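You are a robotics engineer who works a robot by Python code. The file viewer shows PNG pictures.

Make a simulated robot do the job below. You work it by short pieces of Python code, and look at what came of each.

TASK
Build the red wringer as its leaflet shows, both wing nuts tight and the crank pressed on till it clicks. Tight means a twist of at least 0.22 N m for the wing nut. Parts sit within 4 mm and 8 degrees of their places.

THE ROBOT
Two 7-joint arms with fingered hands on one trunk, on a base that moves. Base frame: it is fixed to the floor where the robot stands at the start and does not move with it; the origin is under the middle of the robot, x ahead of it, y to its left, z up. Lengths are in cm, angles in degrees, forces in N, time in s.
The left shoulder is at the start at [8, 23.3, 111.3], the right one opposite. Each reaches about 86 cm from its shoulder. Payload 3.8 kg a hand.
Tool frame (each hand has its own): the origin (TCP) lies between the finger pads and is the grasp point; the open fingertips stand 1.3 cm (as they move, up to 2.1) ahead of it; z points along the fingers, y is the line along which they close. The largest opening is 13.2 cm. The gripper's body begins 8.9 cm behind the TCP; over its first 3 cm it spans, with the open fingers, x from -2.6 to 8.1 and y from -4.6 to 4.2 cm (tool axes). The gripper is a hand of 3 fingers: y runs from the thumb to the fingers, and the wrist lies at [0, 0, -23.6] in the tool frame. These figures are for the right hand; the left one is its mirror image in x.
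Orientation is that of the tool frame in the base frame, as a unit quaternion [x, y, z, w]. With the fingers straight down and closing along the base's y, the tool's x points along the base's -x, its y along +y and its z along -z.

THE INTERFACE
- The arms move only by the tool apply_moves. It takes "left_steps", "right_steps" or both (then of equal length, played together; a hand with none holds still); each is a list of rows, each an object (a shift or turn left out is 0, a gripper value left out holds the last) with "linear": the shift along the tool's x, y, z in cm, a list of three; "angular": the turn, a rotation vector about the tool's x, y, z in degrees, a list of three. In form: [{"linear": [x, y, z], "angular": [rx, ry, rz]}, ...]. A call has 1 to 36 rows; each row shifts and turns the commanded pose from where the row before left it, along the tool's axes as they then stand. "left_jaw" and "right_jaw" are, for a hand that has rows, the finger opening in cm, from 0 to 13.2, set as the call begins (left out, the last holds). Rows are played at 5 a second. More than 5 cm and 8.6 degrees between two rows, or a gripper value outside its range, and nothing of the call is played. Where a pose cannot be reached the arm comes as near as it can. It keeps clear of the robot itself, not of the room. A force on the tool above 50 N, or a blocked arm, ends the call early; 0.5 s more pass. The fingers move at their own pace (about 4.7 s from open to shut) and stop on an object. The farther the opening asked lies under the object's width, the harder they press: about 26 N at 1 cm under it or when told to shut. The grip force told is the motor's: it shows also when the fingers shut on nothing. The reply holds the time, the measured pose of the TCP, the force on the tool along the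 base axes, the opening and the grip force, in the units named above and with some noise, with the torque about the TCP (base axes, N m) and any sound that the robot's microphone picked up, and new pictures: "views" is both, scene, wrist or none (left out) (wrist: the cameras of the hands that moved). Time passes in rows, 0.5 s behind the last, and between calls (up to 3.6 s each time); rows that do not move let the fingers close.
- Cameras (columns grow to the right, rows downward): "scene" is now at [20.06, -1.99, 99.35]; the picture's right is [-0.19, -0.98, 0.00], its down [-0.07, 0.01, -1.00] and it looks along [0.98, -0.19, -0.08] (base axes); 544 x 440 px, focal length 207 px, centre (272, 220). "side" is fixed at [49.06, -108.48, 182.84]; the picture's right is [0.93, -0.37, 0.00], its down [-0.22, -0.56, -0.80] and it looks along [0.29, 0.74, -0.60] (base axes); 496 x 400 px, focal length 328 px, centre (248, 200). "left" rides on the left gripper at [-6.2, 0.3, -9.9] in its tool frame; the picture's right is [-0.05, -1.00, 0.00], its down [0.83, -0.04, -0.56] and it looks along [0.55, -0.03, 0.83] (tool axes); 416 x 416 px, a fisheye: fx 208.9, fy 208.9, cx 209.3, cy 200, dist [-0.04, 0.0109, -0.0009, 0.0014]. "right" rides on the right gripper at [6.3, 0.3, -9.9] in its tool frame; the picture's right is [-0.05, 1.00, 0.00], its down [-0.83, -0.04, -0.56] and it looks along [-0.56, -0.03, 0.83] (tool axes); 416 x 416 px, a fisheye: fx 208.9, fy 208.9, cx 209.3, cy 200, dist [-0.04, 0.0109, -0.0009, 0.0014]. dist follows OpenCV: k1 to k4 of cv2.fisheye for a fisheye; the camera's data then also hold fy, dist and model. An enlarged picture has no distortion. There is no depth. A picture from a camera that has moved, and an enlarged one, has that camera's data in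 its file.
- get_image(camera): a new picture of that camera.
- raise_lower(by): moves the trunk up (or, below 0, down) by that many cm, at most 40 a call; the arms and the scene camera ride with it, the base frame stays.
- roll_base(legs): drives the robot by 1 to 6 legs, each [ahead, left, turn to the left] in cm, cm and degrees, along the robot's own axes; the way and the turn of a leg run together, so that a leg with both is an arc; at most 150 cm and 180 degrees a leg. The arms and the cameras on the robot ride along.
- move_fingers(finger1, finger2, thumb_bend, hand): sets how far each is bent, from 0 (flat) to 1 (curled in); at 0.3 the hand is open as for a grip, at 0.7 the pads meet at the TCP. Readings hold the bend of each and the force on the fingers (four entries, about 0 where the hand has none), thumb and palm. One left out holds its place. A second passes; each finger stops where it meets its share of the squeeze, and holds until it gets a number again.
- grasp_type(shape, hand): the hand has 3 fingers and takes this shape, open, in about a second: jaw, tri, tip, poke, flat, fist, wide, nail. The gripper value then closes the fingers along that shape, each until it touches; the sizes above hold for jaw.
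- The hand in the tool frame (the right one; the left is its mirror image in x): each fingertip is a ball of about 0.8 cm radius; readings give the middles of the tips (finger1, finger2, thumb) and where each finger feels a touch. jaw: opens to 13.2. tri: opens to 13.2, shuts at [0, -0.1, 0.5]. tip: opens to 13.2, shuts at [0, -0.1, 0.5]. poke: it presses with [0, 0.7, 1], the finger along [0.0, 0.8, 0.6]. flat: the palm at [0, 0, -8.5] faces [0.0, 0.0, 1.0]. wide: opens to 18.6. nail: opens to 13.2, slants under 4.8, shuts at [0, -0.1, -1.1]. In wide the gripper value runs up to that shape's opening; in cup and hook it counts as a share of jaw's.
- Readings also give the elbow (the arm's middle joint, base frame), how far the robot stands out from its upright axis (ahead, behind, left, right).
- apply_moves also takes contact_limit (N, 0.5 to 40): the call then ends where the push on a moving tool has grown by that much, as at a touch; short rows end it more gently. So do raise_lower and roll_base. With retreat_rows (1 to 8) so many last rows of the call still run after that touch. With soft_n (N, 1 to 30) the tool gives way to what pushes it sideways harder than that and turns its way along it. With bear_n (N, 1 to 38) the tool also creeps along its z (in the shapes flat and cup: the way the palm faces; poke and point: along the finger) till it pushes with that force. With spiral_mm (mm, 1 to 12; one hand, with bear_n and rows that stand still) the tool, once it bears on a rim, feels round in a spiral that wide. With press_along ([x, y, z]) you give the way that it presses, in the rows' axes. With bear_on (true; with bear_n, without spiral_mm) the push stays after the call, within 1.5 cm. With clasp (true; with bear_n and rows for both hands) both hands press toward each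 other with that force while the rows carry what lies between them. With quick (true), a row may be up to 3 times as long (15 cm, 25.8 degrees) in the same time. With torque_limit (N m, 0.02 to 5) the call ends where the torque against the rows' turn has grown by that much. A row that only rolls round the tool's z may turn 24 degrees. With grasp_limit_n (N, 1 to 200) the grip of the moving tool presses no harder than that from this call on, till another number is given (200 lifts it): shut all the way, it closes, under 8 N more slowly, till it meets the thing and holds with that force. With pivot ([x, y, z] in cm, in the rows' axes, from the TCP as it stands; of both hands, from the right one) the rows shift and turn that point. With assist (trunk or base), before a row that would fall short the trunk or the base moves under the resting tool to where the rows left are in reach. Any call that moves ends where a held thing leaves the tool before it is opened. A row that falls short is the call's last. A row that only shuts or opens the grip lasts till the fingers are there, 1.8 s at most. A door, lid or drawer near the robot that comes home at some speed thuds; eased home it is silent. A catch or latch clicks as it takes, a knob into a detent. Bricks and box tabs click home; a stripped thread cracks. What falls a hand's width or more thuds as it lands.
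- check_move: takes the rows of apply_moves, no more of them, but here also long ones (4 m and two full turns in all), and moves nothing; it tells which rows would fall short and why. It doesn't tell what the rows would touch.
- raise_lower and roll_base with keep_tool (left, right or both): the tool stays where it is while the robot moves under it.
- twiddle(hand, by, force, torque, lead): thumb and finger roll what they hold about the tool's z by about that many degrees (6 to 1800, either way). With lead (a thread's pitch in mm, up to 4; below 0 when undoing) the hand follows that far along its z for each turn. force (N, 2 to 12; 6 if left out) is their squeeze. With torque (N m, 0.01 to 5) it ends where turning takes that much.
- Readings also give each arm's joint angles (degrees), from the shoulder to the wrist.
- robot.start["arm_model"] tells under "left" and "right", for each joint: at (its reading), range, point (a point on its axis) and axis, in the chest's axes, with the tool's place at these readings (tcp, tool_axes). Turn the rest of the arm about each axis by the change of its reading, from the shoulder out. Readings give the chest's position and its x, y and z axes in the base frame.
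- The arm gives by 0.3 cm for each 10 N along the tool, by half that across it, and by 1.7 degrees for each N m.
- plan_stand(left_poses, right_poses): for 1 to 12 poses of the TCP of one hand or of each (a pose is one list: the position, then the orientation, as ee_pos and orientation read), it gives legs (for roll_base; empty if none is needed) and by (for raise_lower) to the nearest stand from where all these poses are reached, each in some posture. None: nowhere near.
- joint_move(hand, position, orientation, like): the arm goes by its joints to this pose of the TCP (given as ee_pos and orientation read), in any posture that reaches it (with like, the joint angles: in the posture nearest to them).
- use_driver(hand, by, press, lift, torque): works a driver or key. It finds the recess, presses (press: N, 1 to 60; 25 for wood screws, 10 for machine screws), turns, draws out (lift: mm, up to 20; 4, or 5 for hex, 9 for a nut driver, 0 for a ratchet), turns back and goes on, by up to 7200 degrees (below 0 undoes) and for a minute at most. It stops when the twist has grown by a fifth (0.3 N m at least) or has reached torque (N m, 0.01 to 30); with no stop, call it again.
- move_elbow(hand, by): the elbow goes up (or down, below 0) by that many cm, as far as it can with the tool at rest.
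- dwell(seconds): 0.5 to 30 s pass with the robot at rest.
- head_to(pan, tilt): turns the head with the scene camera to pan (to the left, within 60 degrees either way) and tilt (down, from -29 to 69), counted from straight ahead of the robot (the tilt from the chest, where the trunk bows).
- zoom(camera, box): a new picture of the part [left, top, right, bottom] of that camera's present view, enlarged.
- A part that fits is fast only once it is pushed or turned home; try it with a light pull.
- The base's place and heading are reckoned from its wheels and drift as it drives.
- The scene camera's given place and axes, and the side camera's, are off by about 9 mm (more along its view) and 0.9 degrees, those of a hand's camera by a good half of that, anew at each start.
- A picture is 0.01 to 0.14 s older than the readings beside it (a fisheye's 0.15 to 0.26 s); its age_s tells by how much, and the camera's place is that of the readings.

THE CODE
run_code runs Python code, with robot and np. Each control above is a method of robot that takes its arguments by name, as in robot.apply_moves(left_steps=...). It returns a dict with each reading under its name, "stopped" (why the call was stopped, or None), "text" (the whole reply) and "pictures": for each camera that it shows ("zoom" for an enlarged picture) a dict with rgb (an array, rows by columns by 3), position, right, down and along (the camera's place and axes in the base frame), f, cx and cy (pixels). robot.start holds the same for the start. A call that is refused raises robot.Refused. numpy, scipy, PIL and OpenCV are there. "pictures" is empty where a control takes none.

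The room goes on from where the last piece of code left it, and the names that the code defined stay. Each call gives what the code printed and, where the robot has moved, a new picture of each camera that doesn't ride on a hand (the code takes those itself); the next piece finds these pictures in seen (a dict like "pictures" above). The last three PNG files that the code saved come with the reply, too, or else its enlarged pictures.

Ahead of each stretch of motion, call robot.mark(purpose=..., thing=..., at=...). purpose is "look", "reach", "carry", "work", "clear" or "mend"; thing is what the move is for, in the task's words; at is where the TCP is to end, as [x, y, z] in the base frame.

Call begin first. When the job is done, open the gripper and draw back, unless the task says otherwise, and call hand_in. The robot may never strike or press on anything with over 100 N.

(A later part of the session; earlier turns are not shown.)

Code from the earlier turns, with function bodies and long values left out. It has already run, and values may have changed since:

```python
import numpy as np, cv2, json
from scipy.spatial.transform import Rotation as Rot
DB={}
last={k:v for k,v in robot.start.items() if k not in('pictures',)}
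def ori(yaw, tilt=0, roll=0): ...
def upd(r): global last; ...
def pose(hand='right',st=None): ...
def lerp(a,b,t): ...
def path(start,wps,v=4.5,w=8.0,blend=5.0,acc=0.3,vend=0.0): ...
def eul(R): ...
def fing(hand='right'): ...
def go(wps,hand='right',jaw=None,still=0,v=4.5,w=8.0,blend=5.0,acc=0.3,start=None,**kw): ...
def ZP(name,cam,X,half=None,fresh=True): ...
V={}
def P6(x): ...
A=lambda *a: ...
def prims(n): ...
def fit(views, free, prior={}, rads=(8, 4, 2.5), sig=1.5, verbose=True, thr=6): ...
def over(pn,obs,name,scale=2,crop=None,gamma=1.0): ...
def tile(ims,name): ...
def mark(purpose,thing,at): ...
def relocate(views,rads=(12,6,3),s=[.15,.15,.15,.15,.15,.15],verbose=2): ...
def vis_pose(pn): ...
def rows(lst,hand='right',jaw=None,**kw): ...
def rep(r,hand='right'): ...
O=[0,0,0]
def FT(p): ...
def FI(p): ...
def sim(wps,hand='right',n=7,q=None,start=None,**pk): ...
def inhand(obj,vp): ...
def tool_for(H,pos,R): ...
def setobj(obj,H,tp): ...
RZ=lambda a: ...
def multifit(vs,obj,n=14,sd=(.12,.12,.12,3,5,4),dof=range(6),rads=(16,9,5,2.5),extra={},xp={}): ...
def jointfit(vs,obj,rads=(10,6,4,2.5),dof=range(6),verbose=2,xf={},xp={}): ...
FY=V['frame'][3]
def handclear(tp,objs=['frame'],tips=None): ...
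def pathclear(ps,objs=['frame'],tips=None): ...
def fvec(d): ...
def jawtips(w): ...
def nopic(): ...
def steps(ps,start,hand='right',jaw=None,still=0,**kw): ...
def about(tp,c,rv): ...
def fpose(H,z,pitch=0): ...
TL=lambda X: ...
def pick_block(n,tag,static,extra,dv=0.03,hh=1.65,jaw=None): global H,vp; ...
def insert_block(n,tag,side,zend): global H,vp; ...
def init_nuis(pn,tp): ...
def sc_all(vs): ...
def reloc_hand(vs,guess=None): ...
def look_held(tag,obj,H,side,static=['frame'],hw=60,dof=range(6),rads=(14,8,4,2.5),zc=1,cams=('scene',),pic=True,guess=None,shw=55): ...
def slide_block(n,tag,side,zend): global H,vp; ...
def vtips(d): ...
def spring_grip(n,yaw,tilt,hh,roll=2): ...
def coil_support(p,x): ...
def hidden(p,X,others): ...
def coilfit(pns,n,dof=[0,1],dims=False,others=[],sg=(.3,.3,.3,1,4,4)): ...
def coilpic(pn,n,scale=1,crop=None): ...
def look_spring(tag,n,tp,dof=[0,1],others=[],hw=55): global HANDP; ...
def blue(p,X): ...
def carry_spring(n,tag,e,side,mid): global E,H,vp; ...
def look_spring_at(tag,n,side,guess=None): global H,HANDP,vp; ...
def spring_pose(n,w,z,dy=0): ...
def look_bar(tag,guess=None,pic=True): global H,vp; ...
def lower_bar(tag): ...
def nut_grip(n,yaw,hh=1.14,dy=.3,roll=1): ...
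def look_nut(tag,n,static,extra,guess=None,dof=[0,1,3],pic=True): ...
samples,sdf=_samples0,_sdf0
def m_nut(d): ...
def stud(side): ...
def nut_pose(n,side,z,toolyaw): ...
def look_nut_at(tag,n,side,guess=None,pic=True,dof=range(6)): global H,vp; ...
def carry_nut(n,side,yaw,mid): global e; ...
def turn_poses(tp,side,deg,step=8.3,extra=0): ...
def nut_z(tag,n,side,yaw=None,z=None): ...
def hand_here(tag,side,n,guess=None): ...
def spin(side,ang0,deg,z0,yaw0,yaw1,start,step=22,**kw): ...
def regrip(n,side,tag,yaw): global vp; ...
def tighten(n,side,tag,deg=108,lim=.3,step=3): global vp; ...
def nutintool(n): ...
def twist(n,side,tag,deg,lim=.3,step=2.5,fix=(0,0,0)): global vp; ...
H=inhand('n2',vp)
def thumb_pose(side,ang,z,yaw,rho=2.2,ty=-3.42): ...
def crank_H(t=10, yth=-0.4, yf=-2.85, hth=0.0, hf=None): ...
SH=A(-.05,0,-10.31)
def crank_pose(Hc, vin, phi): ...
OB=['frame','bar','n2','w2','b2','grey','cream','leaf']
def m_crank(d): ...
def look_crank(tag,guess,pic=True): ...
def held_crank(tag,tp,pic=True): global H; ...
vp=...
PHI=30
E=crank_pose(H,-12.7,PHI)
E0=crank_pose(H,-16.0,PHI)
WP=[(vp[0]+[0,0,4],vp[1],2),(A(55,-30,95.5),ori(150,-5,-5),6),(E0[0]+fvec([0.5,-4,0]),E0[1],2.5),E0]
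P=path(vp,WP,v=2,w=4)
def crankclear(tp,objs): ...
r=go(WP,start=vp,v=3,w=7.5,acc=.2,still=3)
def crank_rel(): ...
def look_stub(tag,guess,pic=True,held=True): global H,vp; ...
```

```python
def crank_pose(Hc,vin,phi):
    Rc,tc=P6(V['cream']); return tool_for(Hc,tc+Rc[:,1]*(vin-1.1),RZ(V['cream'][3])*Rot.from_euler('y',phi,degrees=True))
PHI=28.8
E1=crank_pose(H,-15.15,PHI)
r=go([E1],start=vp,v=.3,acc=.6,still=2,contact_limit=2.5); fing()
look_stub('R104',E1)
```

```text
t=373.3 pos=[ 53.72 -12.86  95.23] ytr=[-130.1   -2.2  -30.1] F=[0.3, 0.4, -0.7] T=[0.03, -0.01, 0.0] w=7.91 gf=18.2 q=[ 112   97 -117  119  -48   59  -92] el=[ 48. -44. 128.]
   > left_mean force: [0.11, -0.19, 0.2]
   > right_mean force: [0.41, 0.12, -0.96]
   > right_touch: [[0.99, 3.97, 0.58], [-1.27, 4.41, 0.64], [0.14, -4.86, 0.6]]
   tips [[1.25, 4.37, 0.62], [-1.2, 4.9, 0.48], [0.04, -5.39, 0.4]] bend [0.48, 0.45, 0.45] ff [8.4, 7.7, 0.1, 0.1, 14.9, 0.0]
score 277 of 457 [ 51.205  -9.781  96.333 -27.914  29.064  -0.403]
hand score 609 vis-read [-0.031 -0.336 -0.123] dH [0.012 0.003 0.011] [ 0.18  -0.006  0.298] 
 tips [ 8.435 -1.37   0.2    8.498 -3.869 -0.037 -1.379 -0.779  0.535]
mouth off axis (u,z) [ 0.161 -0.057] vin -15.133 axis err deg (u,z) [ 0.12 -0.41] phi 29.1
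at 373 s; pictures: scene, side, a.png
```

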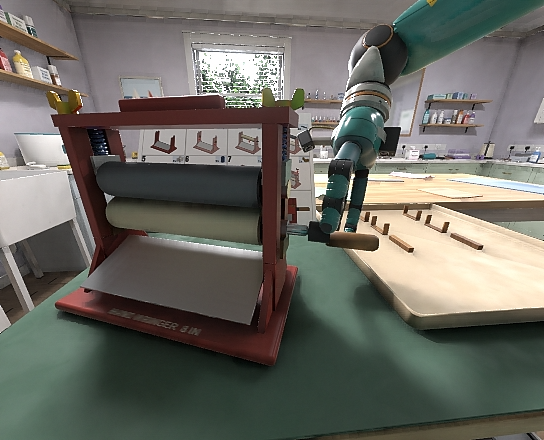

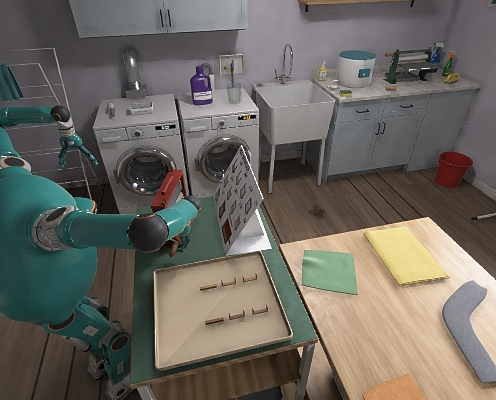

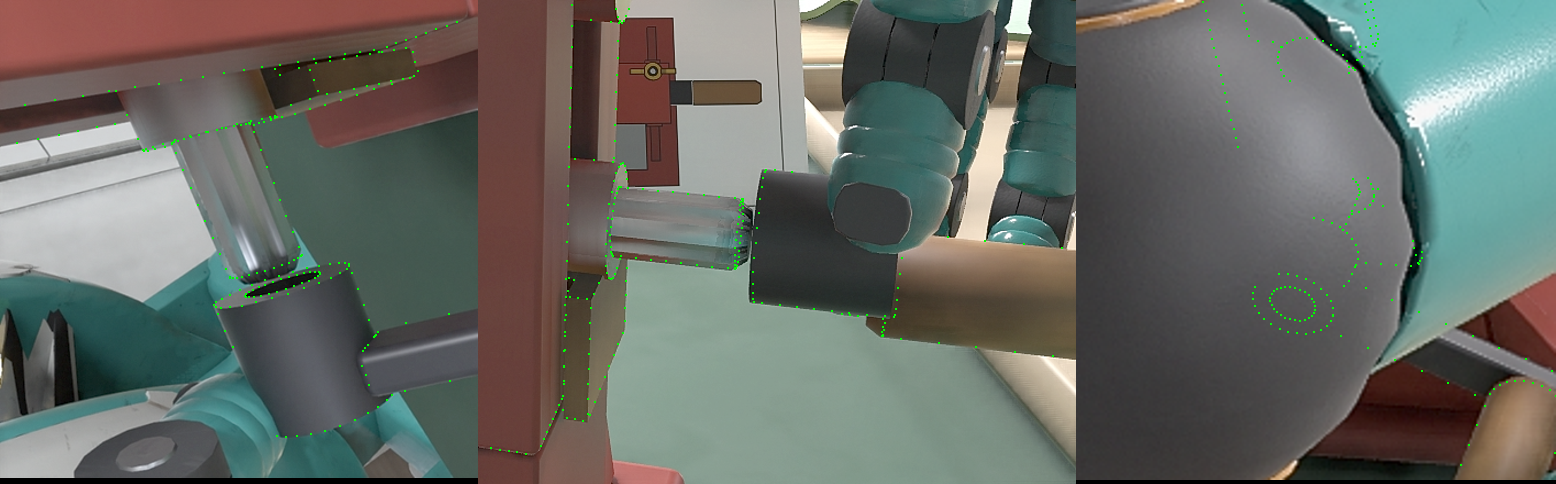

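```python
ps=[crank_pose(H,v_,29.1) for v_ in(-15.1,-15.0,-14.88,-14.76,-14.62,-14.46,-14.3)]
r=steps(ps,vp,still=2,contact_limit=3); fing()
look_stub('R105',(pose()[0]+[0,-.25,-.15],pose()[1]) if r['stopped'] else ps[-1])
```

```text
t=375.3 pos=[ 53.96 -12.17  95.31] ytr=[-129.9   -2.6  -30.3] F=[1.0, -1.1, -2.2] T=[0.05, -0.01, 0.01] w=7.91 gf=18.4 q=[ 111   96 -117  119  -48   58  -92] el=[ 48. -44. 129.]
   > left_mean force: [0.47, -0.01, 0.14]
   > right_mean force: [0.49, -1.08, -1.52]
   > right_touch: [[1.04, 3.89, 0.62], [-1.28, 4.47, 0.64], [0.18, -4.75, 0.66]]
   tips [[1.25, 4.37, 0.62], [-1.2, 4.9, 0.48], [0.04, -5.39, 0.4]] bend [0.48, 0.45, 0.45] ff [8.7, 8.1, 0.0, 0.1, 14.7, 0.0]
score 328 of 462 [ 51.423  -8.952  96.398 -27.43   28.872   0.27 ]
hand score 538 vis-read [-0.06  -0.183 -0.121] dH [0.006 0.014 0.036] [-0.273 -0.238  0.042] 
 tips [ 8.423 -1.369  0.196  8.488 -3.866 -0.053 -1.39  -0.791  0.571]
mouth off axis (u,z) [-0.047  0.029] vin -14.299 axis err deg (u,z) [0.04 0.19] phi 28.9
at 375 s; pictures: scene, side, a.png
```

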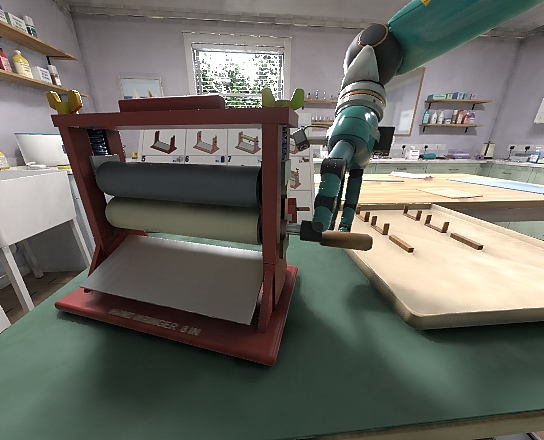

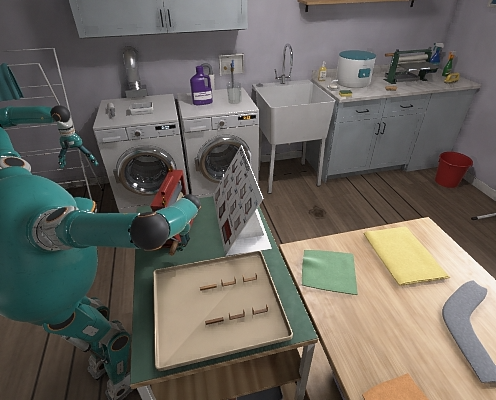

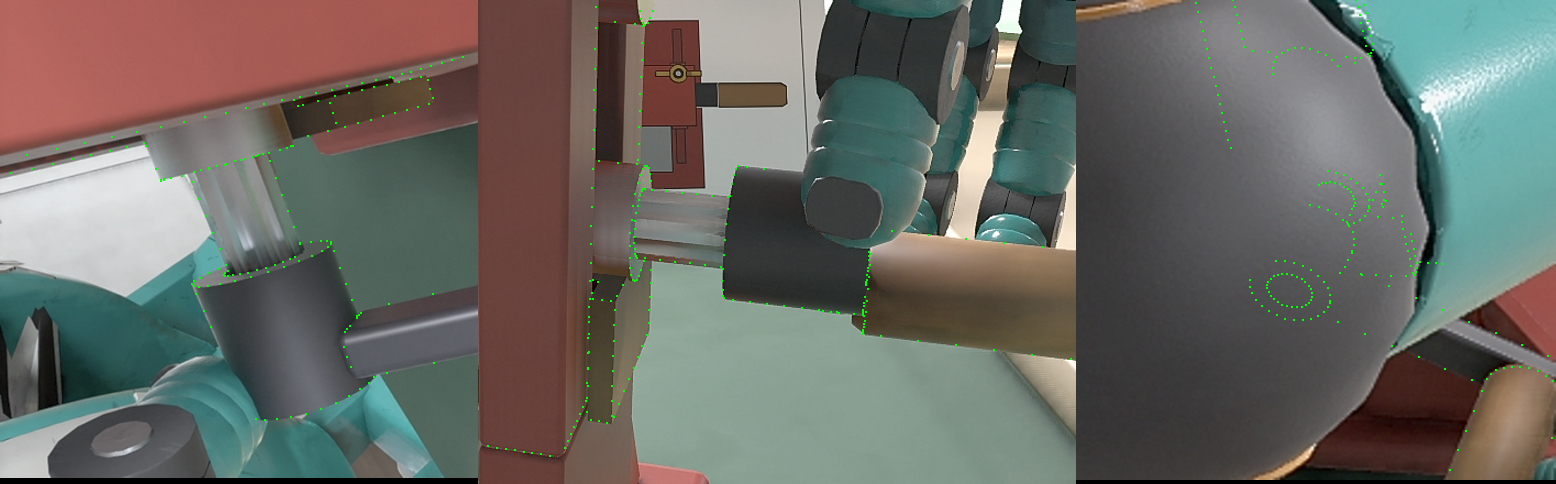

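```python
ps=[crank_pose(H,v_,28.9) for v_ in np.concatenate([np.arange(-14.1,-13.25,.2),np.arange(-13.2,-12.45,.1)])]
mark('work','crank',ps[-1][0])
r=steps(ps,vp,still=2,contact_limit=7); fing(); print('F uvz',RZ(-FY).apply(last['right_force']))
look_stub('R106',(pose()[0]+[-.05,-.2,-.12],pose()[1]))
```

```text
t=378.5 pos=[ 54.68 -10.77  95.18] ytr=[-129.9   -2.1  -30.4] F=[-0.4, -5.4, 0.6] T=[0.09, 0.06, 0.09] w=7.91 gf=18.1 q=[ 112   92 -118  116  -46   57  -92] el=[ 49. -42. 129.]
   > left_mean force: [0.1, -0.01, -0.38]
   > right_mean force: [-0.59, -5.6, 1.02]
   > right_touch: [[1.02, 3.97, 0.53], [-1.34, 4.44, 0.59], [0.02, -4.79, 0.64]]
   > heard: snap
   tips [[1.23, 4.58, 0.55], [-1.2, 4.9, 0.48], [-0.03, -5.28, 0.44]] bend [0.48, 0.45, 0.45] ff [9.1, 8.8, 0.0, 0.0, 16.5, 0.0]
F uvz [ 2.137 -4.975  0.6  ]
score 272 of 454 [ 52.167  -7.609  96.365 -27.406  29.002   0.094]
hand score 425 vis-read [-0.063 -0.207 -0.024] dH [-0.017  0.027 -0.023] [-0.014  0.597 -0.124] 
 tips [ 8.6   -1.425  0.229  8.457 -3.856 -0.054 -1.32  -0.841  0.51 ]
mouth off axis (u,z) [-0.021 -0.001] vin -12.778 axis err deg (u,z) [-0.05  0.13] phi 29.0
at 379 s; pictures: scene, side, a.png
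```

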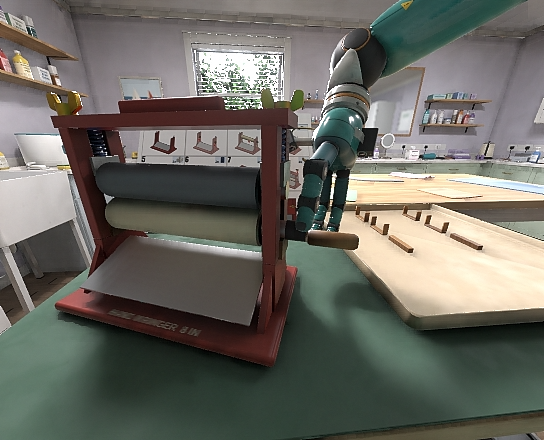

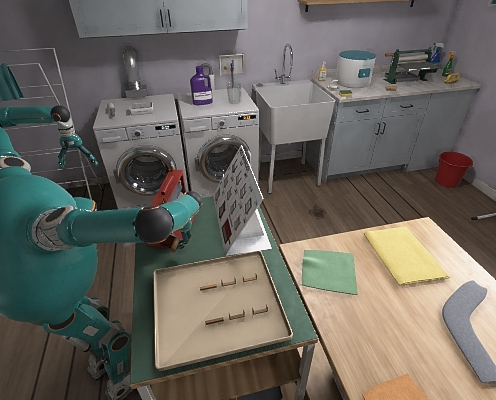

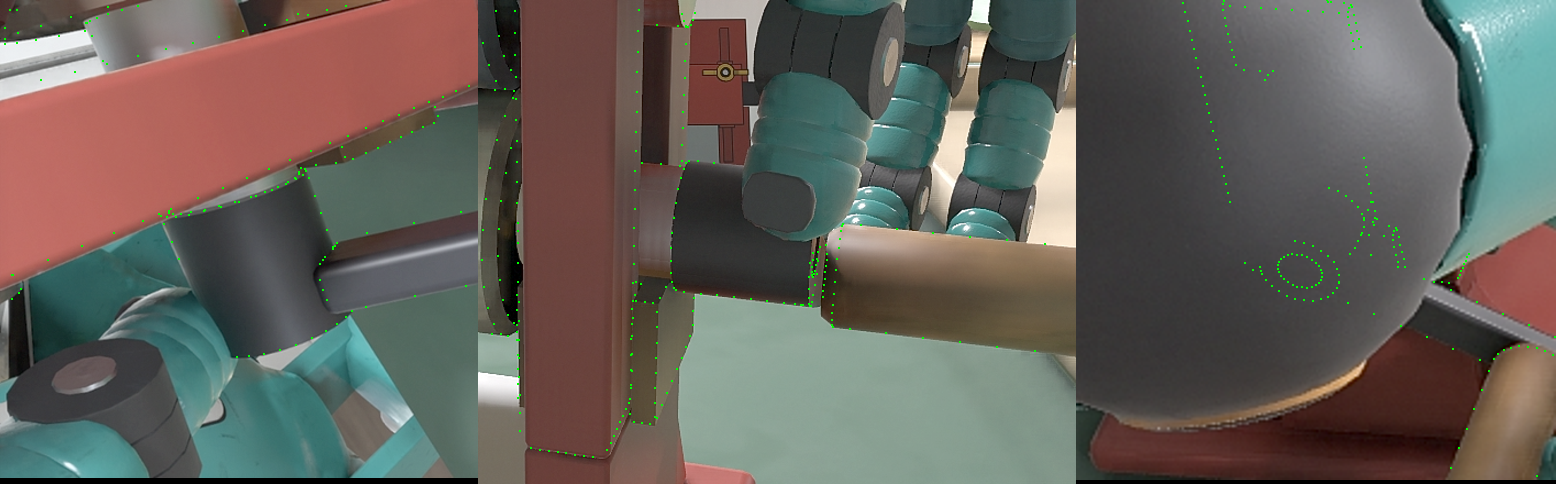

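```python
ps=[(vp[0]+fvec([.03*k/4,-.12*k,0]),vp[1]) for k in (1,2,3,4)]
mark('work','crank',ps[-1][0])
r=steps(ps,vp,still=2); fing(); print('F uvz',RZ(-FY).apply(last['right_mean force']))
look_stub('R107',ps[-1],held=False)
```

```text
t=379.8 pos=[ 54.58 -10.85  95.27] ytr=[-129.7   -2.5  -30.4] F=[2.8, 3.0, -0.1] T=[0.09, -0.03, 0.05] w=7.91 gf=17.7 q=[ 112   93 -118  117  -46   57  -92] el=[ 49. -42. 129.]
   > left_mean force: [-0.56, 0.17, -0.12]
   > right_mean force: [2.97, 2.68, -0.75]
   > right_touch: [[0.96, 3.88, 0.65], [-1.26, 4.43, 0.6], [0.05, -4.78, 0.57]]
   tips [[1.19, 4.43, 0.61], [-1.2, 4.9, 0.48], [0.03, -5.38, 0.47]] bend [0.48, 0.45, 0.45] ff [8.8, 8.4, 0.1, 0.1, 15.5, 0.0]
F uvz [ 1.398  3.748 -0.75 ]
score 282 of 443 [ 52.175  -7.619  96.363 -27.316  28.551   0.368]
hand score 433 vis-read [ 0.04  -0.184 -0.08 ] dH [ 0.053 -0.009  0.034] [-0.065 -0.168  0.145] 
 tips [ 8.447 -1.464  0.189  8.466 -3.892 -0.042 -1.406 -0.823  0.515]
mouth off axis (u,z) [-0.009 -0.004] vin -12.775 axis err deg (u,z) [0.   0.16] phi 28.7
at 380 s; pictures: scene, side, a.png
```

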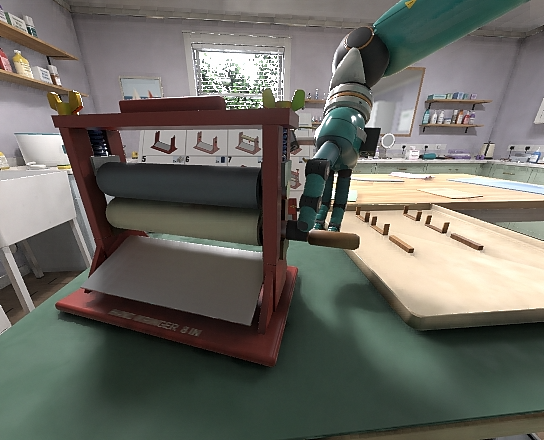

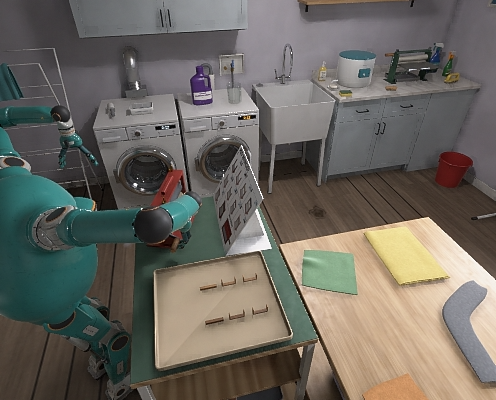

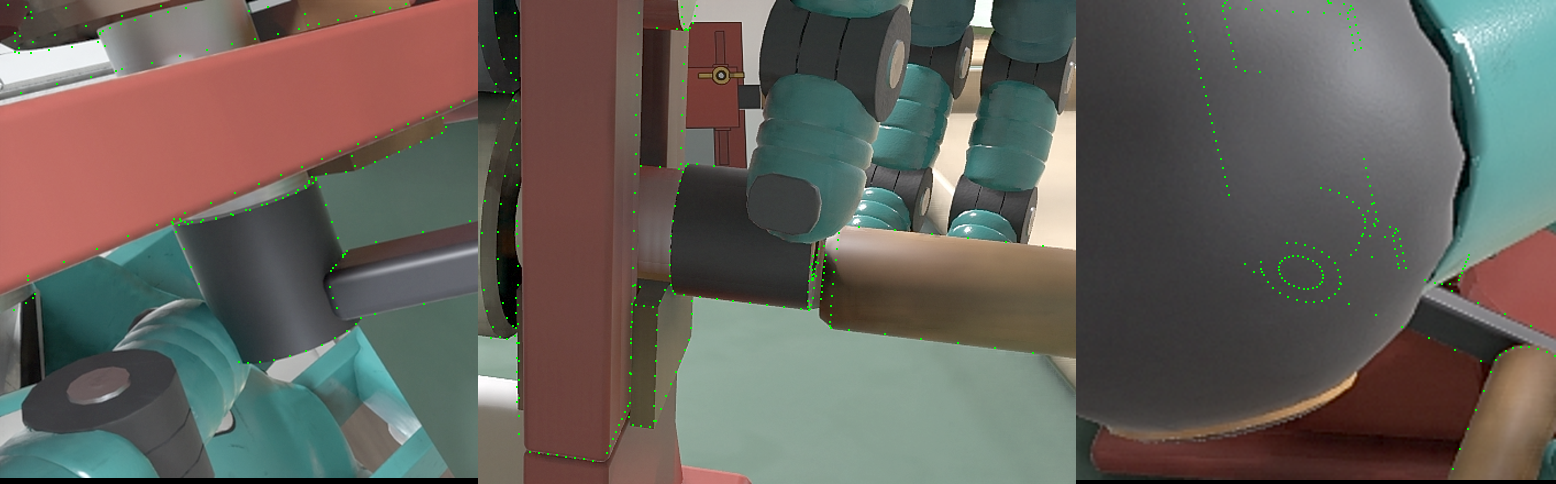

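```python
print(handclear(vp,OB,jawtips(10.3)))
mark('clear','crank',vp[0])
r=rows([O]*4,jaw=10.3); fing()
look_stub('R108',vp,held=False)
```

```text
{'f1': (5.92, 'frame'), 'f2': (7.0, 'frame'), 'th': (0.81, 'cream'), 'body': (2.22, 'frame'), 'cam': (4.8, 'frame'), 'back': (4.8, 'b2')}
t=382.2 pos=[ 54.58 -10.86  95.27] ytr=[-129.7   -2.5  -30.4] F=[0.4, -0.9, -0.5] T=[0.01, -0.01, 0.01] w=10.3 gf=0.1 q=[ 112   93 -118  117  -46   57  -92] el=[ 49. -42. 129.]
   > left_mean force: [-0.02, -0.07, -0.01]
   > right_mean force: [0.25, 0.16, -0.08]
   tips [[1.19, 5.86, 0.58], [-1.23, 5.91, 0.5], [-0.01, -6.1, 0.37]] bend [0.39, 0.39, 0.39] ff [0.0, 0.0, 0.1, 0.0, 0.0, 0.0]
score 214 of 507 [ 52.209  -7.653  96.398 -28.126  30.448   0.152]
hand score 438 vis-read [-0.072 -0.163 -0.082] dH [ 0.056  0.115 -0.098] [ 1.673 -0.039  0.924] 
 tips [ 9.741 -1.634  0.375  9.378 -4.013  0.104 -2.251 -0.788  0.468]
mouth off axis (u,z) [0.066 0.023] vin -12.789 axis err deg (u,z) [ 0.81 -0.04] phi 30.6
at 382 s; pictures: scene, side, a.png
```

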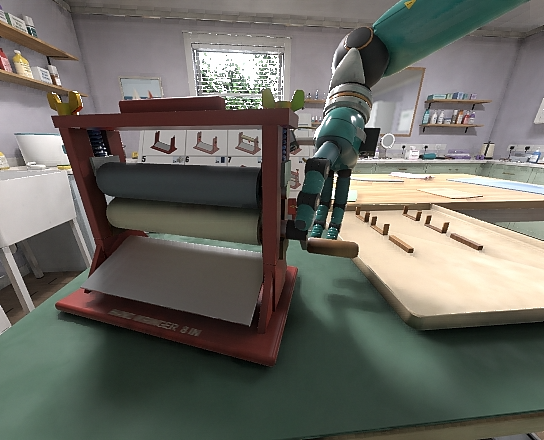

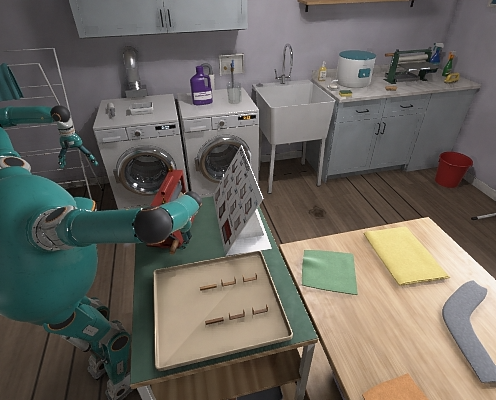

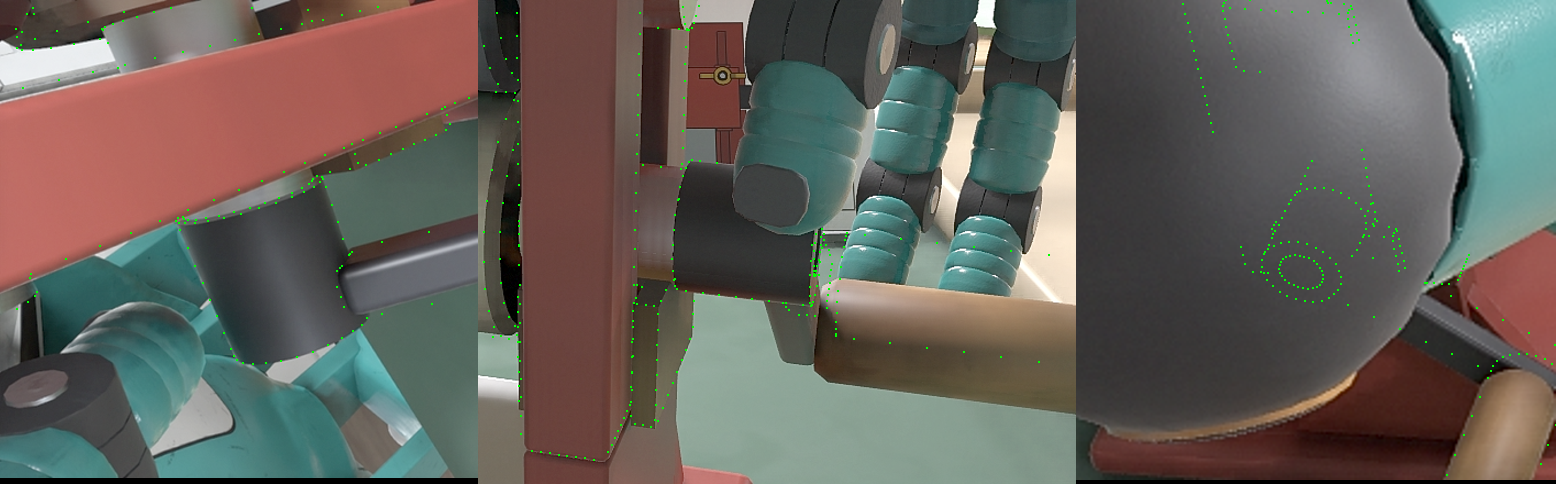

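```python
Rc,tc=P6(V['cream'])
def set_phi(phi): V['crank']=A(*(tc+Rc[:,1]*(-13.878)),V['cream'][3],phi,0)
set_phi(38); look_stub('R109',vp,held=False,pic=False); print(DB['R109']['state']['time'])
print([k for k in DB if DB[k].get('state',{}).get('time',0)<20][:80])
tile([over('R109c',['crank'],None,1.1,gamma=.7),over('R109w',['crank'],None,1.1,gamma=.7),over('R109d',['crank'],None,1.1,gamma=.7)],'a.png')
```

```text
score 347 of 525 [ 52.217  -7.644  96.397 -27.587  38.861  -0.195]
hand score 430 vis-read [-0.076 -0.167 -0.084] dH [ 0.009  0.005 -0.002] [ 8.133 -2.012  0.437] 
 tips [ 9.557 -1.779  1.759  9.207 -4.15   1.412 -2.31  -0.769  0.123]
mouth off axis (u,z) [0.056 0.021] vin -12.783 axis err deg (u,z) [-0.06 -0.01] phi 38.8
382.2
['S1', 'S2', 'S3', 'SF', 'CF1', 'CF2', 'CT1', 'CT2', 'RT0', 'RA', 'RB', 'RC', 'SB', 'SH', 'LA', 'CT3', 'C0L', 'C0R', 'S0L', 'S0R', 'LF1', 'LF2', 'LF3', 'C1L', 'C1R', 'C1R2', 'C1a', 'C1b', 'C1c', 'C1d', 'R1a', 'R1b', 'R1c', 'R1d', 'R1e', 'R1f', 'C2L', 'C2R', 'C2a', 'C2b', 'R2a', 'R2b', 'R2c', 'R2d', 'R3a', 'R3b', 'R3f', 'C3f', 't1', 't2', 'R3c']
at 382 s; pictures: a.png
```

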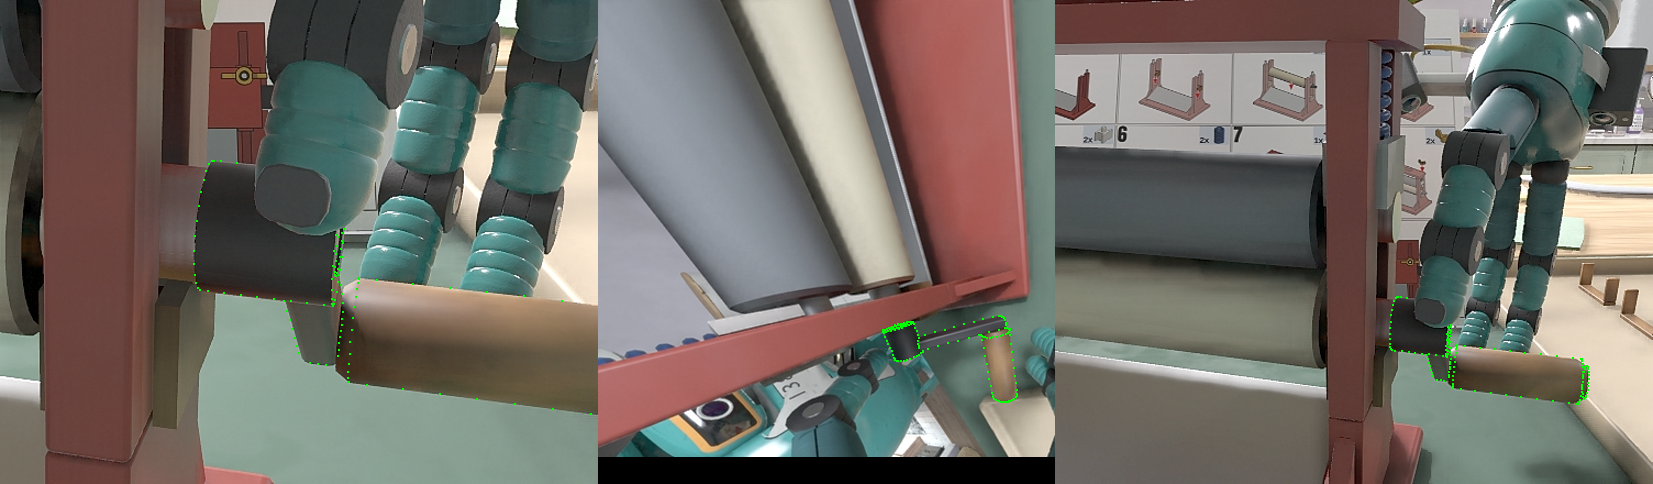

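```python
tips=np.array(last['right_fingertips']); f2=tips[1]; uax=fvec([1,0,0])
def sweep_pose(phi,al,y,gap=0):
    a=np.radians(phi); e_=np.radians(np.interp(phi,[38,90],[22,8])); d=1.83+gap
    X=tc+fvec([.05+6.8*np.cos(a)+d*np.cos(e_),-13.88+y,-6.8*np.sin(a)+d*np.sin(e_)])
    R=Rot.from_rotvec(uax*np.radians(al))*vp[1]; return X-R.apply(f2),R
plan=[(38.8,2,-4.4,.6),(38.8,5,-4.8,.1),(43,9,-5.1,0),(49,13,-5.2,0),(56,17,-5.3,0),(63,20,-5.3,0),(70,22,-5.3,0),(77,24,-5.3,0),(83,25,-5.3,0),(87.5,25.5,-5.3,0),(90,26,-5.3,0)]
ps=[]
keep=V['crank'].copy()
for a in plan:
    p=sweep_pose(*a); ps.append(p); set_phi(a[0]); print(a,np.round(FI(p[0]),1),handclear(p,OB),{k:v for k,v in handclear(p,['crank']).items() if k in('f1','f2','th')})
PK=(A(42,-32,108),ori(180,0,0))
WPr=[(ps[-1][0]+fvec([1.2,-4.5,3.5]),ps[-1][1],3),(A(45,-26,102),ori(205,-10,-12),5),PK]
pathclear(path(ps[-1],WPr,v=1,w=3),OB+['crank','rim']); q=sim(ps,start=vp,n=1); sim(WPr,start=ps[-1],q=q,n=2); V['crank']=keep; print(FI(vp[0]))
```

```text
(38.8, 2, -4.4, 0.6) [  3.1 -16.2 -10.1] {'f1': (5.5, 'frame'), 'f2': (6.85, 'frame'), 'th': (1.85, 'grey'), 'body': (1.94, 'bar'), 'cam': (4.4, 'frame'), 'back': (4.8, 'b2')} {'f1': 1.1, 'f2': 0.6, 'th': 1.8}
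(38.8, 5, -4.8, 0.1) [  2.6 -16.8 -10.2] {'f1': (5.4, 'frame'), 'f2': (6.91, 'frame'), 'th': (2.74, 'cream'), 'body': (2.64, 'bar'), 'cam': (4.19, 'frame'), 'back': (4.8, 'b2')} {'f1': 0.64, 'f2': 0.1, 'th': 2.2}
(43, 9, -5.1, 0) [  2.2 -17.4 -10.5] {'f1': (5.34, 'frame'), 'f2': (6.97, 'frame'), 'th': (3.12, 'cream'), 'body': (3.79, 'bar'), 'cam': (4.1, 'frame'), 'back': (4.8, 'b2')} {'f1': 0.61, 'f2': -0.0, 'th': 2.59}
(49, 13, -5.2, 0) [  1.7 -17.7 -11. ] {'f1': (5.12, 'frame'), 'f2': (6.83, 'frame'), 'th': (3.55, 'cream'), 'body': (4.88, 'bar'), 'cam': (3.86, 'frame'), 'back': (4.8, 'b2')} {'f1': 0.68, 'f2': -0.0, 'th': 3.02}
(56, 17, -5.3, 0) [  1.1 -18.1 -11.5] {'f1': (4.87, 'frame'), 'f2': (6.68, 'frame'), 'th': (4.17, 'cream'), 'body': (6.04, 'bar'), 'cam': (3.71, 'frame'), 'back': (4.8, 'b2')} {'f1': 0.74, 'f2': -0.0, 'th': 3.66}
(63, 20, -5.3, 0) [  0.4 -18.3 -11.9] {'f1': (4.56, 'frame'), 'f2': (6.46, 'frame'), 'th': (4.8, 'cream'), 'body': (6.87, 'bar'), 'cam': (3.6, 'bar'), 'back': (4.8, 'b2')} {'f1': 0.78, 'f2': -0.0, 'th': 4.29}
(70, 22, -5.3, 0) [ -0.4 -18.4 -12.2] {'f1': (4.3, 'frame'), 'f2': (6.3, 'frame'), 'th': (5.47, 'cream'), 'body': (7.46, 'bar'), 'cam': (3.51, 'bar'), 'back': (4.8, 'b2')} {'f1': 0.81, 'f2': -0.0, 'th': 4.95}
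(77, 24, -5.3, 0) [ -1.1 -18.6 -12.5] {'f1': (4.14, 'frame'), 'f2': (6.22, 'frame'), 'th': (6.21, 'cream'), 'body': (7.89, 'w2'), 'cam': (3.62, 'bar'), 'back': (4.8, 'b2')} {'f1': 0.83, 'f2': -0.0, 'th': 5.69}
(83, 25, -5.3, 0) [ -1.8 -18.7 -12.7] {'f1': (4.08, 'frame'), 'f2': (6.2, 'frame'), 'th': (6.84, 'cream'), 'body': (7.95, 'cream'), 'cam': (3.26, 'n2'), 'back': (4.8, 'b2')} {'f1': 0.83, 'f2': -0.0, 'th': 6.31}
(87.5, 25.5, -5.3, 0) [ -2.4 -18.7 -12.8] {'f1': (4.09, 'frame'), 'f2': (6.2, 'frame'), 'th': (7.31, 'cream'), 'body': (7.77, 'cream'), 'cam': (2.96, 'n2'), 'back': (4.8, 'b2')} {'f1': 0.82, 'f2': 0.0, 'th': 6.78}
(90, 26, -5.3, 0) [ -2.6 -18.7 -12.8] {'f1': (4.1, 'frame'), 'f2': (6.2, 'frame'), 'th': (7.57, 'frame'), 'body': (7.71, 'cream'), 'cam': (2.88, 'n2'), 'back': (4.8, 'b2')} {'f1': 0.83, 'f2': 0.0, 'th': 7.06}
{'f1': (0.97, 'crank'), 'f2': (0.09, 'crank'), 'th': (7.15, 'crank'), 'body': (7.55, 'crank'), 'cam': (3.06, 'n2'), 'back': (4.8, 'b2')}
5 [ 104  112 -124  138  -47   30 -117] el [ 41. -49. 127.] err 0.0 clear 9.0
6 [ 99 146 -91 144 -63  64 -74] el [ 23. -53. 127.] err 4.6 clear 9.0
12 [ 97 147 -67 144 -56  92 -42] el [ 22. -53. 129.] err 2.2 clear 9.0
[  3.599 -15.836 -11.506]
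at 382 s; pictures: none, as the robot has not moved
```

```python
mark('work','crank',ps[-1][0])
r=steps([lerp(vp,ps[0],.45)]+ps,vp,still=1,contact_limit=4); fing()
set_phi(89); look_stub('R110',ps[-1],held=False,pic=False)
tile([over('R110c',['crank'],None,1.1,gamma=.7),over('R110w',['crank'],None,1.1,gamma=.7),over('R110d',['crank'],None,1.1,gamma=.7)],'a.png')
```

```text
t=386.2 pos=[ 47.67 -10.7   94.13] ytr=[-114.   -32.6  -32.3] F=[2.3, -0.1, 0.3] T=[-0.01, -0.08, 0.01] w=10.35 gf=0.1 q=[ 103  112 -122  138  -47   30 -116] el=[ 41. -50. 127.]
   > right_touch: [-, [-1.37, 5.64, 0.92], -]
   tips [[1.19, 5.86, 0.58], [-1.25, 6.02, 0.53], [-0.01, -6.1, 0.37]] bend [0.39, 0.38, 0.39] ff [0.1, 1.8, 0.0, 0.0, 0.1, 0.0]
score 430 of 622 [ 52.25   -7.665  96.364 -18.633  85.863   8.897]
hand score 194 vis-read [ 0.214 -0.135 -0.277] dH [ 4.779  4.974 -1.461] [ 39.242 -23.617  27.613] 
 tips [ 5.634 -3.248  2.148  6.757 -5.364  1.651 -1.028 -4.955 -7.713]
mouth off axis (u,z) [ 0.118 -0.007] vin -12.774 axis err deg (u,z) [-0.1   0.33] phi 86.0
at 386 s; pictures: scene, side, a.png
```

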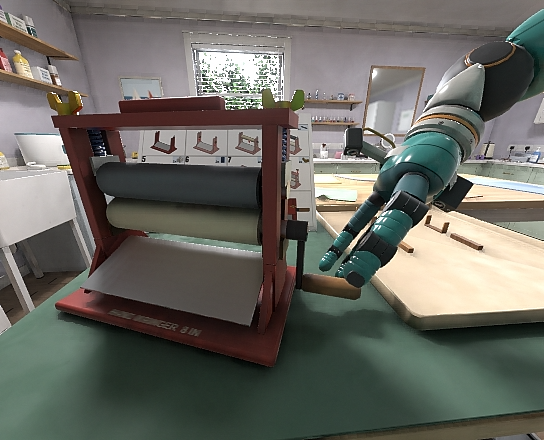

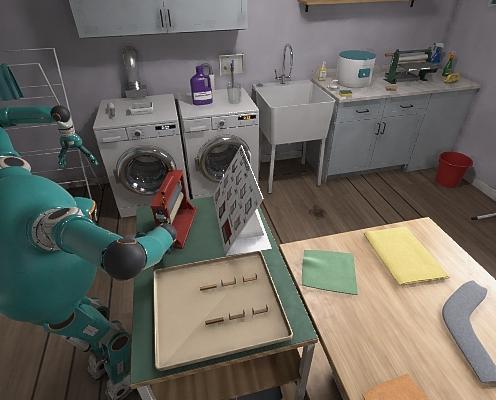

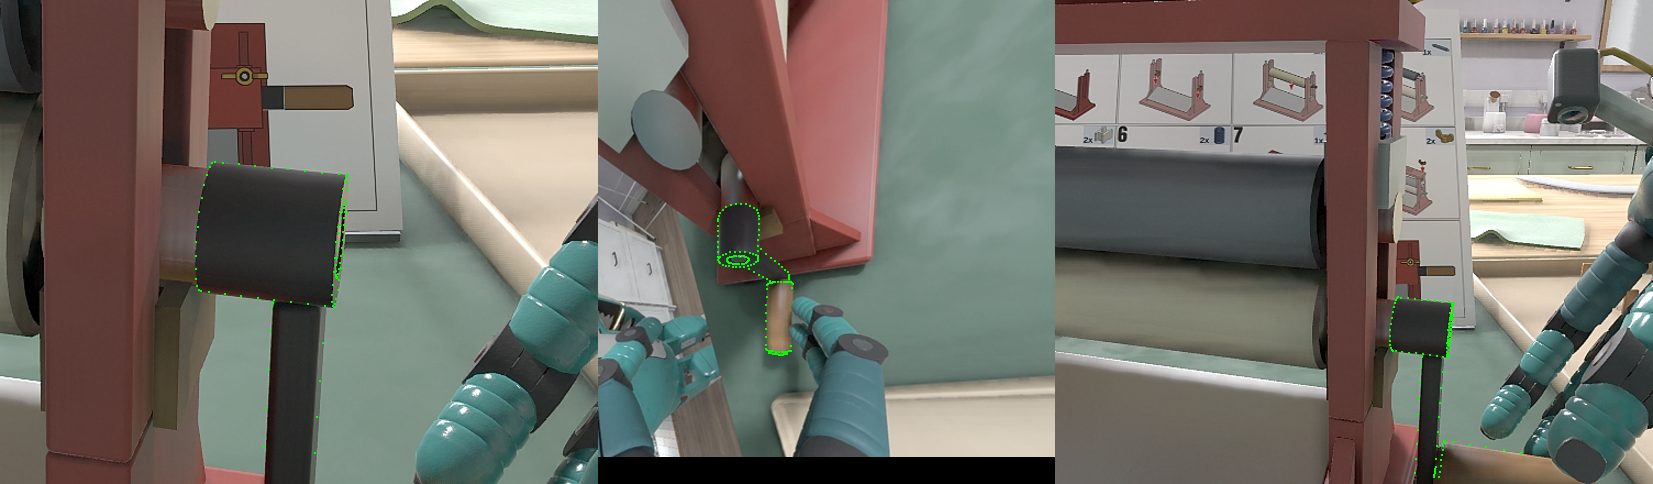

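```python
PK=(A(54,-32,106),ori(222,-5,-10))
WPr=[(vp[0]+fvec([3,-3.5,3.5]),vp[1],3),PK]
pathclear(path(vp,WPr,v=1,w=3)[2:],OB+['crank','rim']); q=sim(WPr,start=vp,n=3)
mark('clear','crank',PK[0])
r=go(WPr,start=vp,v=3.5,acc=.2,still=2)
ALL=['frame','bar','cream','grey','b1','b2','w1','w2','s1','s2','n1','n2','crank']
ZP('F1','scene',FT([0,0,-8]),170); ZP('F2','scene',FT([0,-11.5,-7]),110,False); ZP('F3','scene',FT([0,11.5,-6]),100,False); ZP('F4','side',FT([0,-8,-8]),50); ZP('F5','side',FT([0,-11.5,-8]))
tile([over('F1',[],None,1.5,gamma=.7),over('F4',[],None,1.65,gamma=.7)],'a.png')
```

```text
{'f1': (1.93, 'crank'), 'f2': (0.96, 'crank'), 'th': (6.91, 'crank'), 'body': (8.99, 'crank'), 'cam': (4.34, 'n2'), 'back': (4.8, 'b2')}
2 [ 106  125 -115  135  -46   49 -115] el [ 35. -52. 126.] err 0.0 clear 9.0
5 [105 133 -97 130 -56  74 -98] el [ 30. -53. 127.] err 0.0 clear 9.0
8 [104 133 -88 124 -62  87 -92] el [ 30. -53. 127.] err 0.0 clear 9.0
t=389.1 pos=[ 53.86 -31.92 106.16] ytr=[-137.8   -5.   -10.1] F=[0.5, 0.5, 0.2] T=[0.03, -0.02, 0.01] w=10.28 gf=0.0 q=[105 133 -88 124 -61  88 -92] el=[ 30. -53. 127.]
   > left_mean force: [0.0, -0.18, -0.01]
   > right_mean force: [0.42, 0.47, -0.05]
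at 389 s; pictures: scene, side, a.png
```

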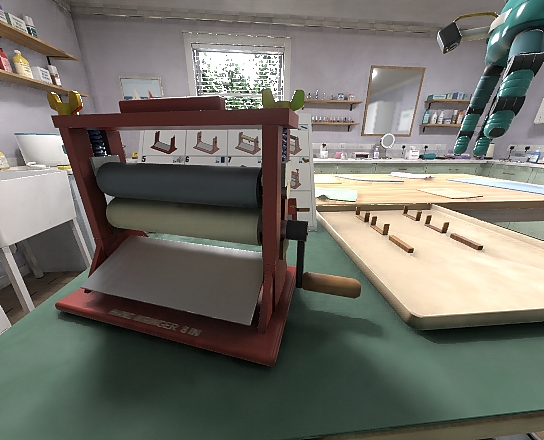

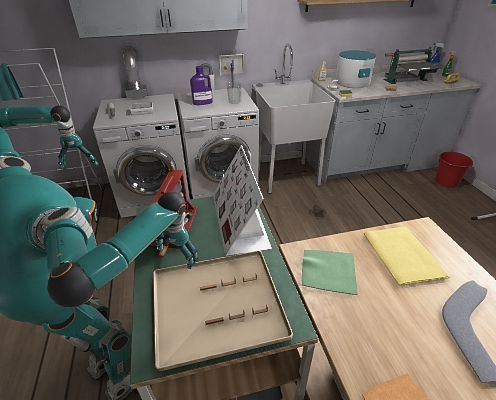

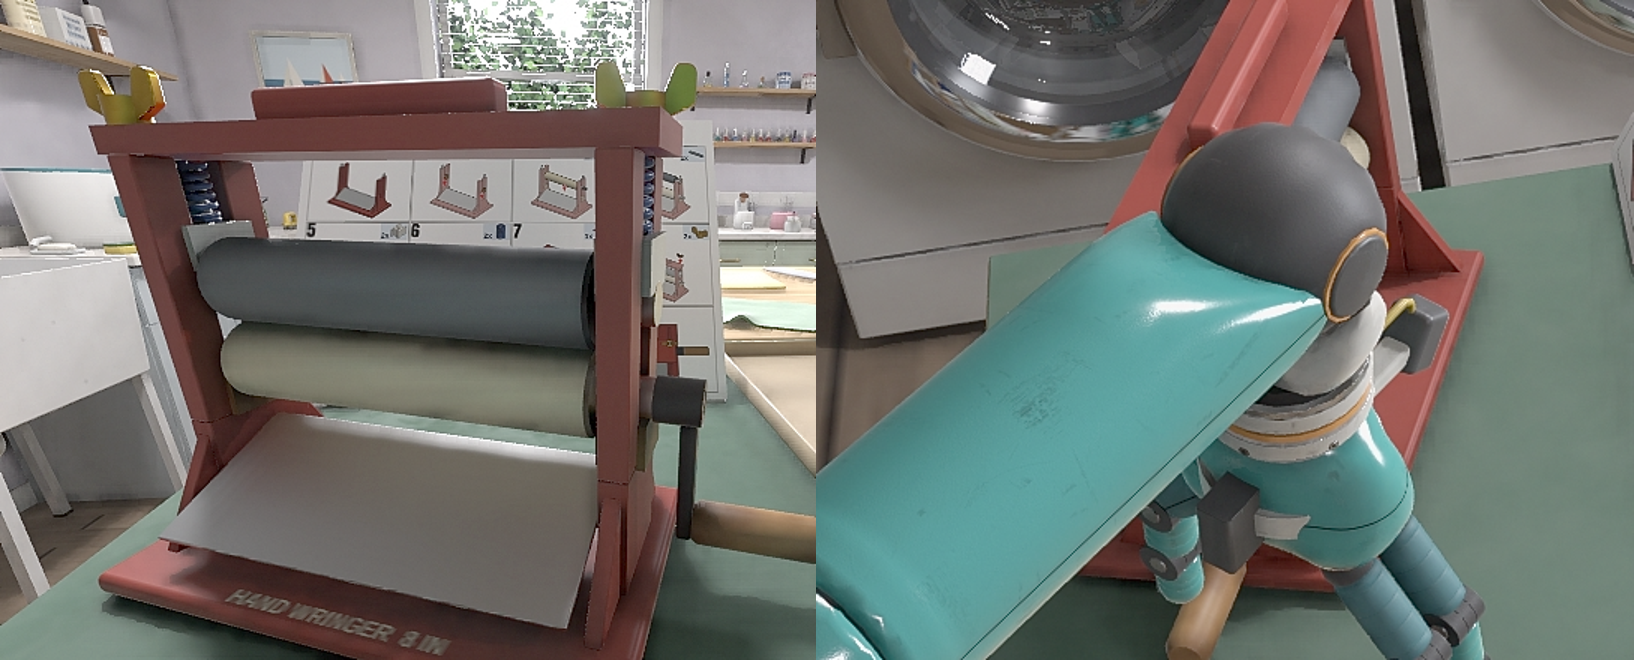

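```python
ZP('G1','right',FT([0,-11.5,-3]),55); ZP('G2','right',FT([0,-13,-12]),55,False); ZP('G3','right',FT([0,-8,-7]),100,False)
ZP('F6','scene',FT([0,11.5,-2.5])); ZP('F7','scene',FT([0,11.5,-10]),None,False); ZP('F8','scene',FT([0,-11.5,-2]),None,False); ZP('F9','scene',FT([0,-12,-10]),None,False)
hv={k:['frame','bar']+['-'+o for o in ALL[2:]] for k in('G1','G2','G3')}; print(reloc_hand(hv,PK))
sv={k:hv['G1'] for k in('F1','F2','F3','F6','F7','F8','F9')}; relocate(sv,(8,5,3),.05,0)
set_phi(86)
for o in ALL[2:]:
    old=V[o].copy(); vs={k:[o]+['-'+x for x in ALL if x!=o] for k in list(hv)+list(sv)}
    dof={'n':[2,3],'s':[0,1],'c':[0,1,2,3] if o=='cream' else [0,1,2,4],'g':[0,1,2,3]}.get(o[0],[0,1,2])
    try: fit(vs,{o:dof},{o:(old,[.1,.1,.1,2,2,2])},(8,5,3),verbose=0)
    except Exception as e_: print(o,'no fit')
    print(o,np.round(FI(V[o][:3]),2),'change',np.round(V[o]-old,2))
crank_rel()
tile([over('G1',ALL,None,1.25,gamma=.7),over('G2',ALL,None,1.25,gamma=.7),over('F3',ALL,None,1.18,gamma=.6)],'a.png')
```

```text
256.4629844052889
cream [  0.01   0.06 -10.31] change [ 0.09  0.03  0.01 -0.    0.    0.  ]
grey [ 0.06  0.09 -5.94] change [ 0.14  0.03 -0.02 -0.06  0.    0.  ]
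b1 [ -0.06  11.51 -13.18] change [-0.06  0.08 -0.03  0.    0.    0.  ]
b2 [ -0.05 -11.51 -13.17] change [-0.02  0.05  0.01  0.    0.    0.  ]
w1 [-0.05 11.44 -5.29] change [-0.07  0.06 -0.03  0.    0.    0.  ]
w2 [  0.01 -11.51  -5.23] change [-0.    0.01  0.03  0.    0.    0.  ]
s1 [-0.02 11.53 -3.02] change [-0.    0.13  0.    0.    0.    0.  ]
s2 [ -0.02 -11.56  -3.04] change [-0.05 -0.02  0.    0.    0.    0.  ]
n1 [-2.05 11.49  1.22] change [0.   0.   0.01 5.07 0.   0.  ]
n2 [  2.05 -11.49   1.22] change [ 0.    0.    0.01 -0.03  0.    0.  ]
crank [ -0.02 -13.85 -10.31] change [ 0.06  0.01  0.01  0.   -1.17  0.  ]
mouth off axis (u,z) [-0.016  0.001] vin -12.808 axis err deg (u,z) [-0.   -0.01] phi 84.8
at 389 s; pictures: a.png
```

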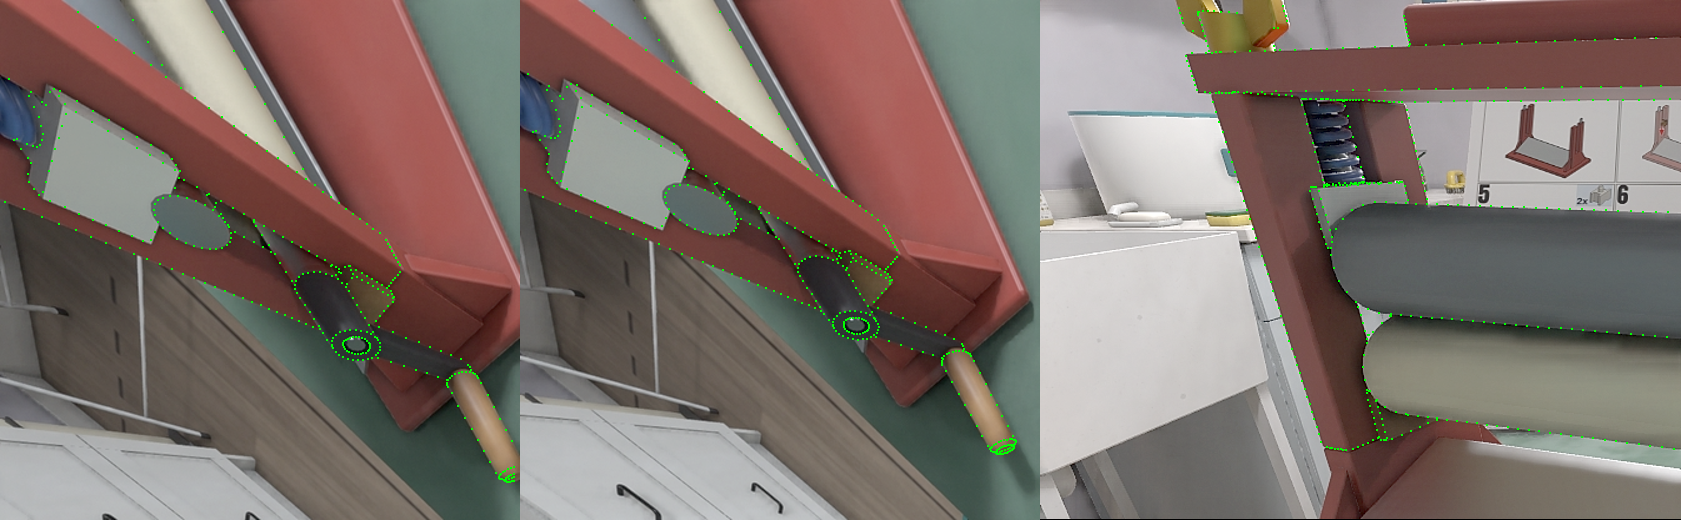

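Request:
hand_in()

```text
Handed in.
```

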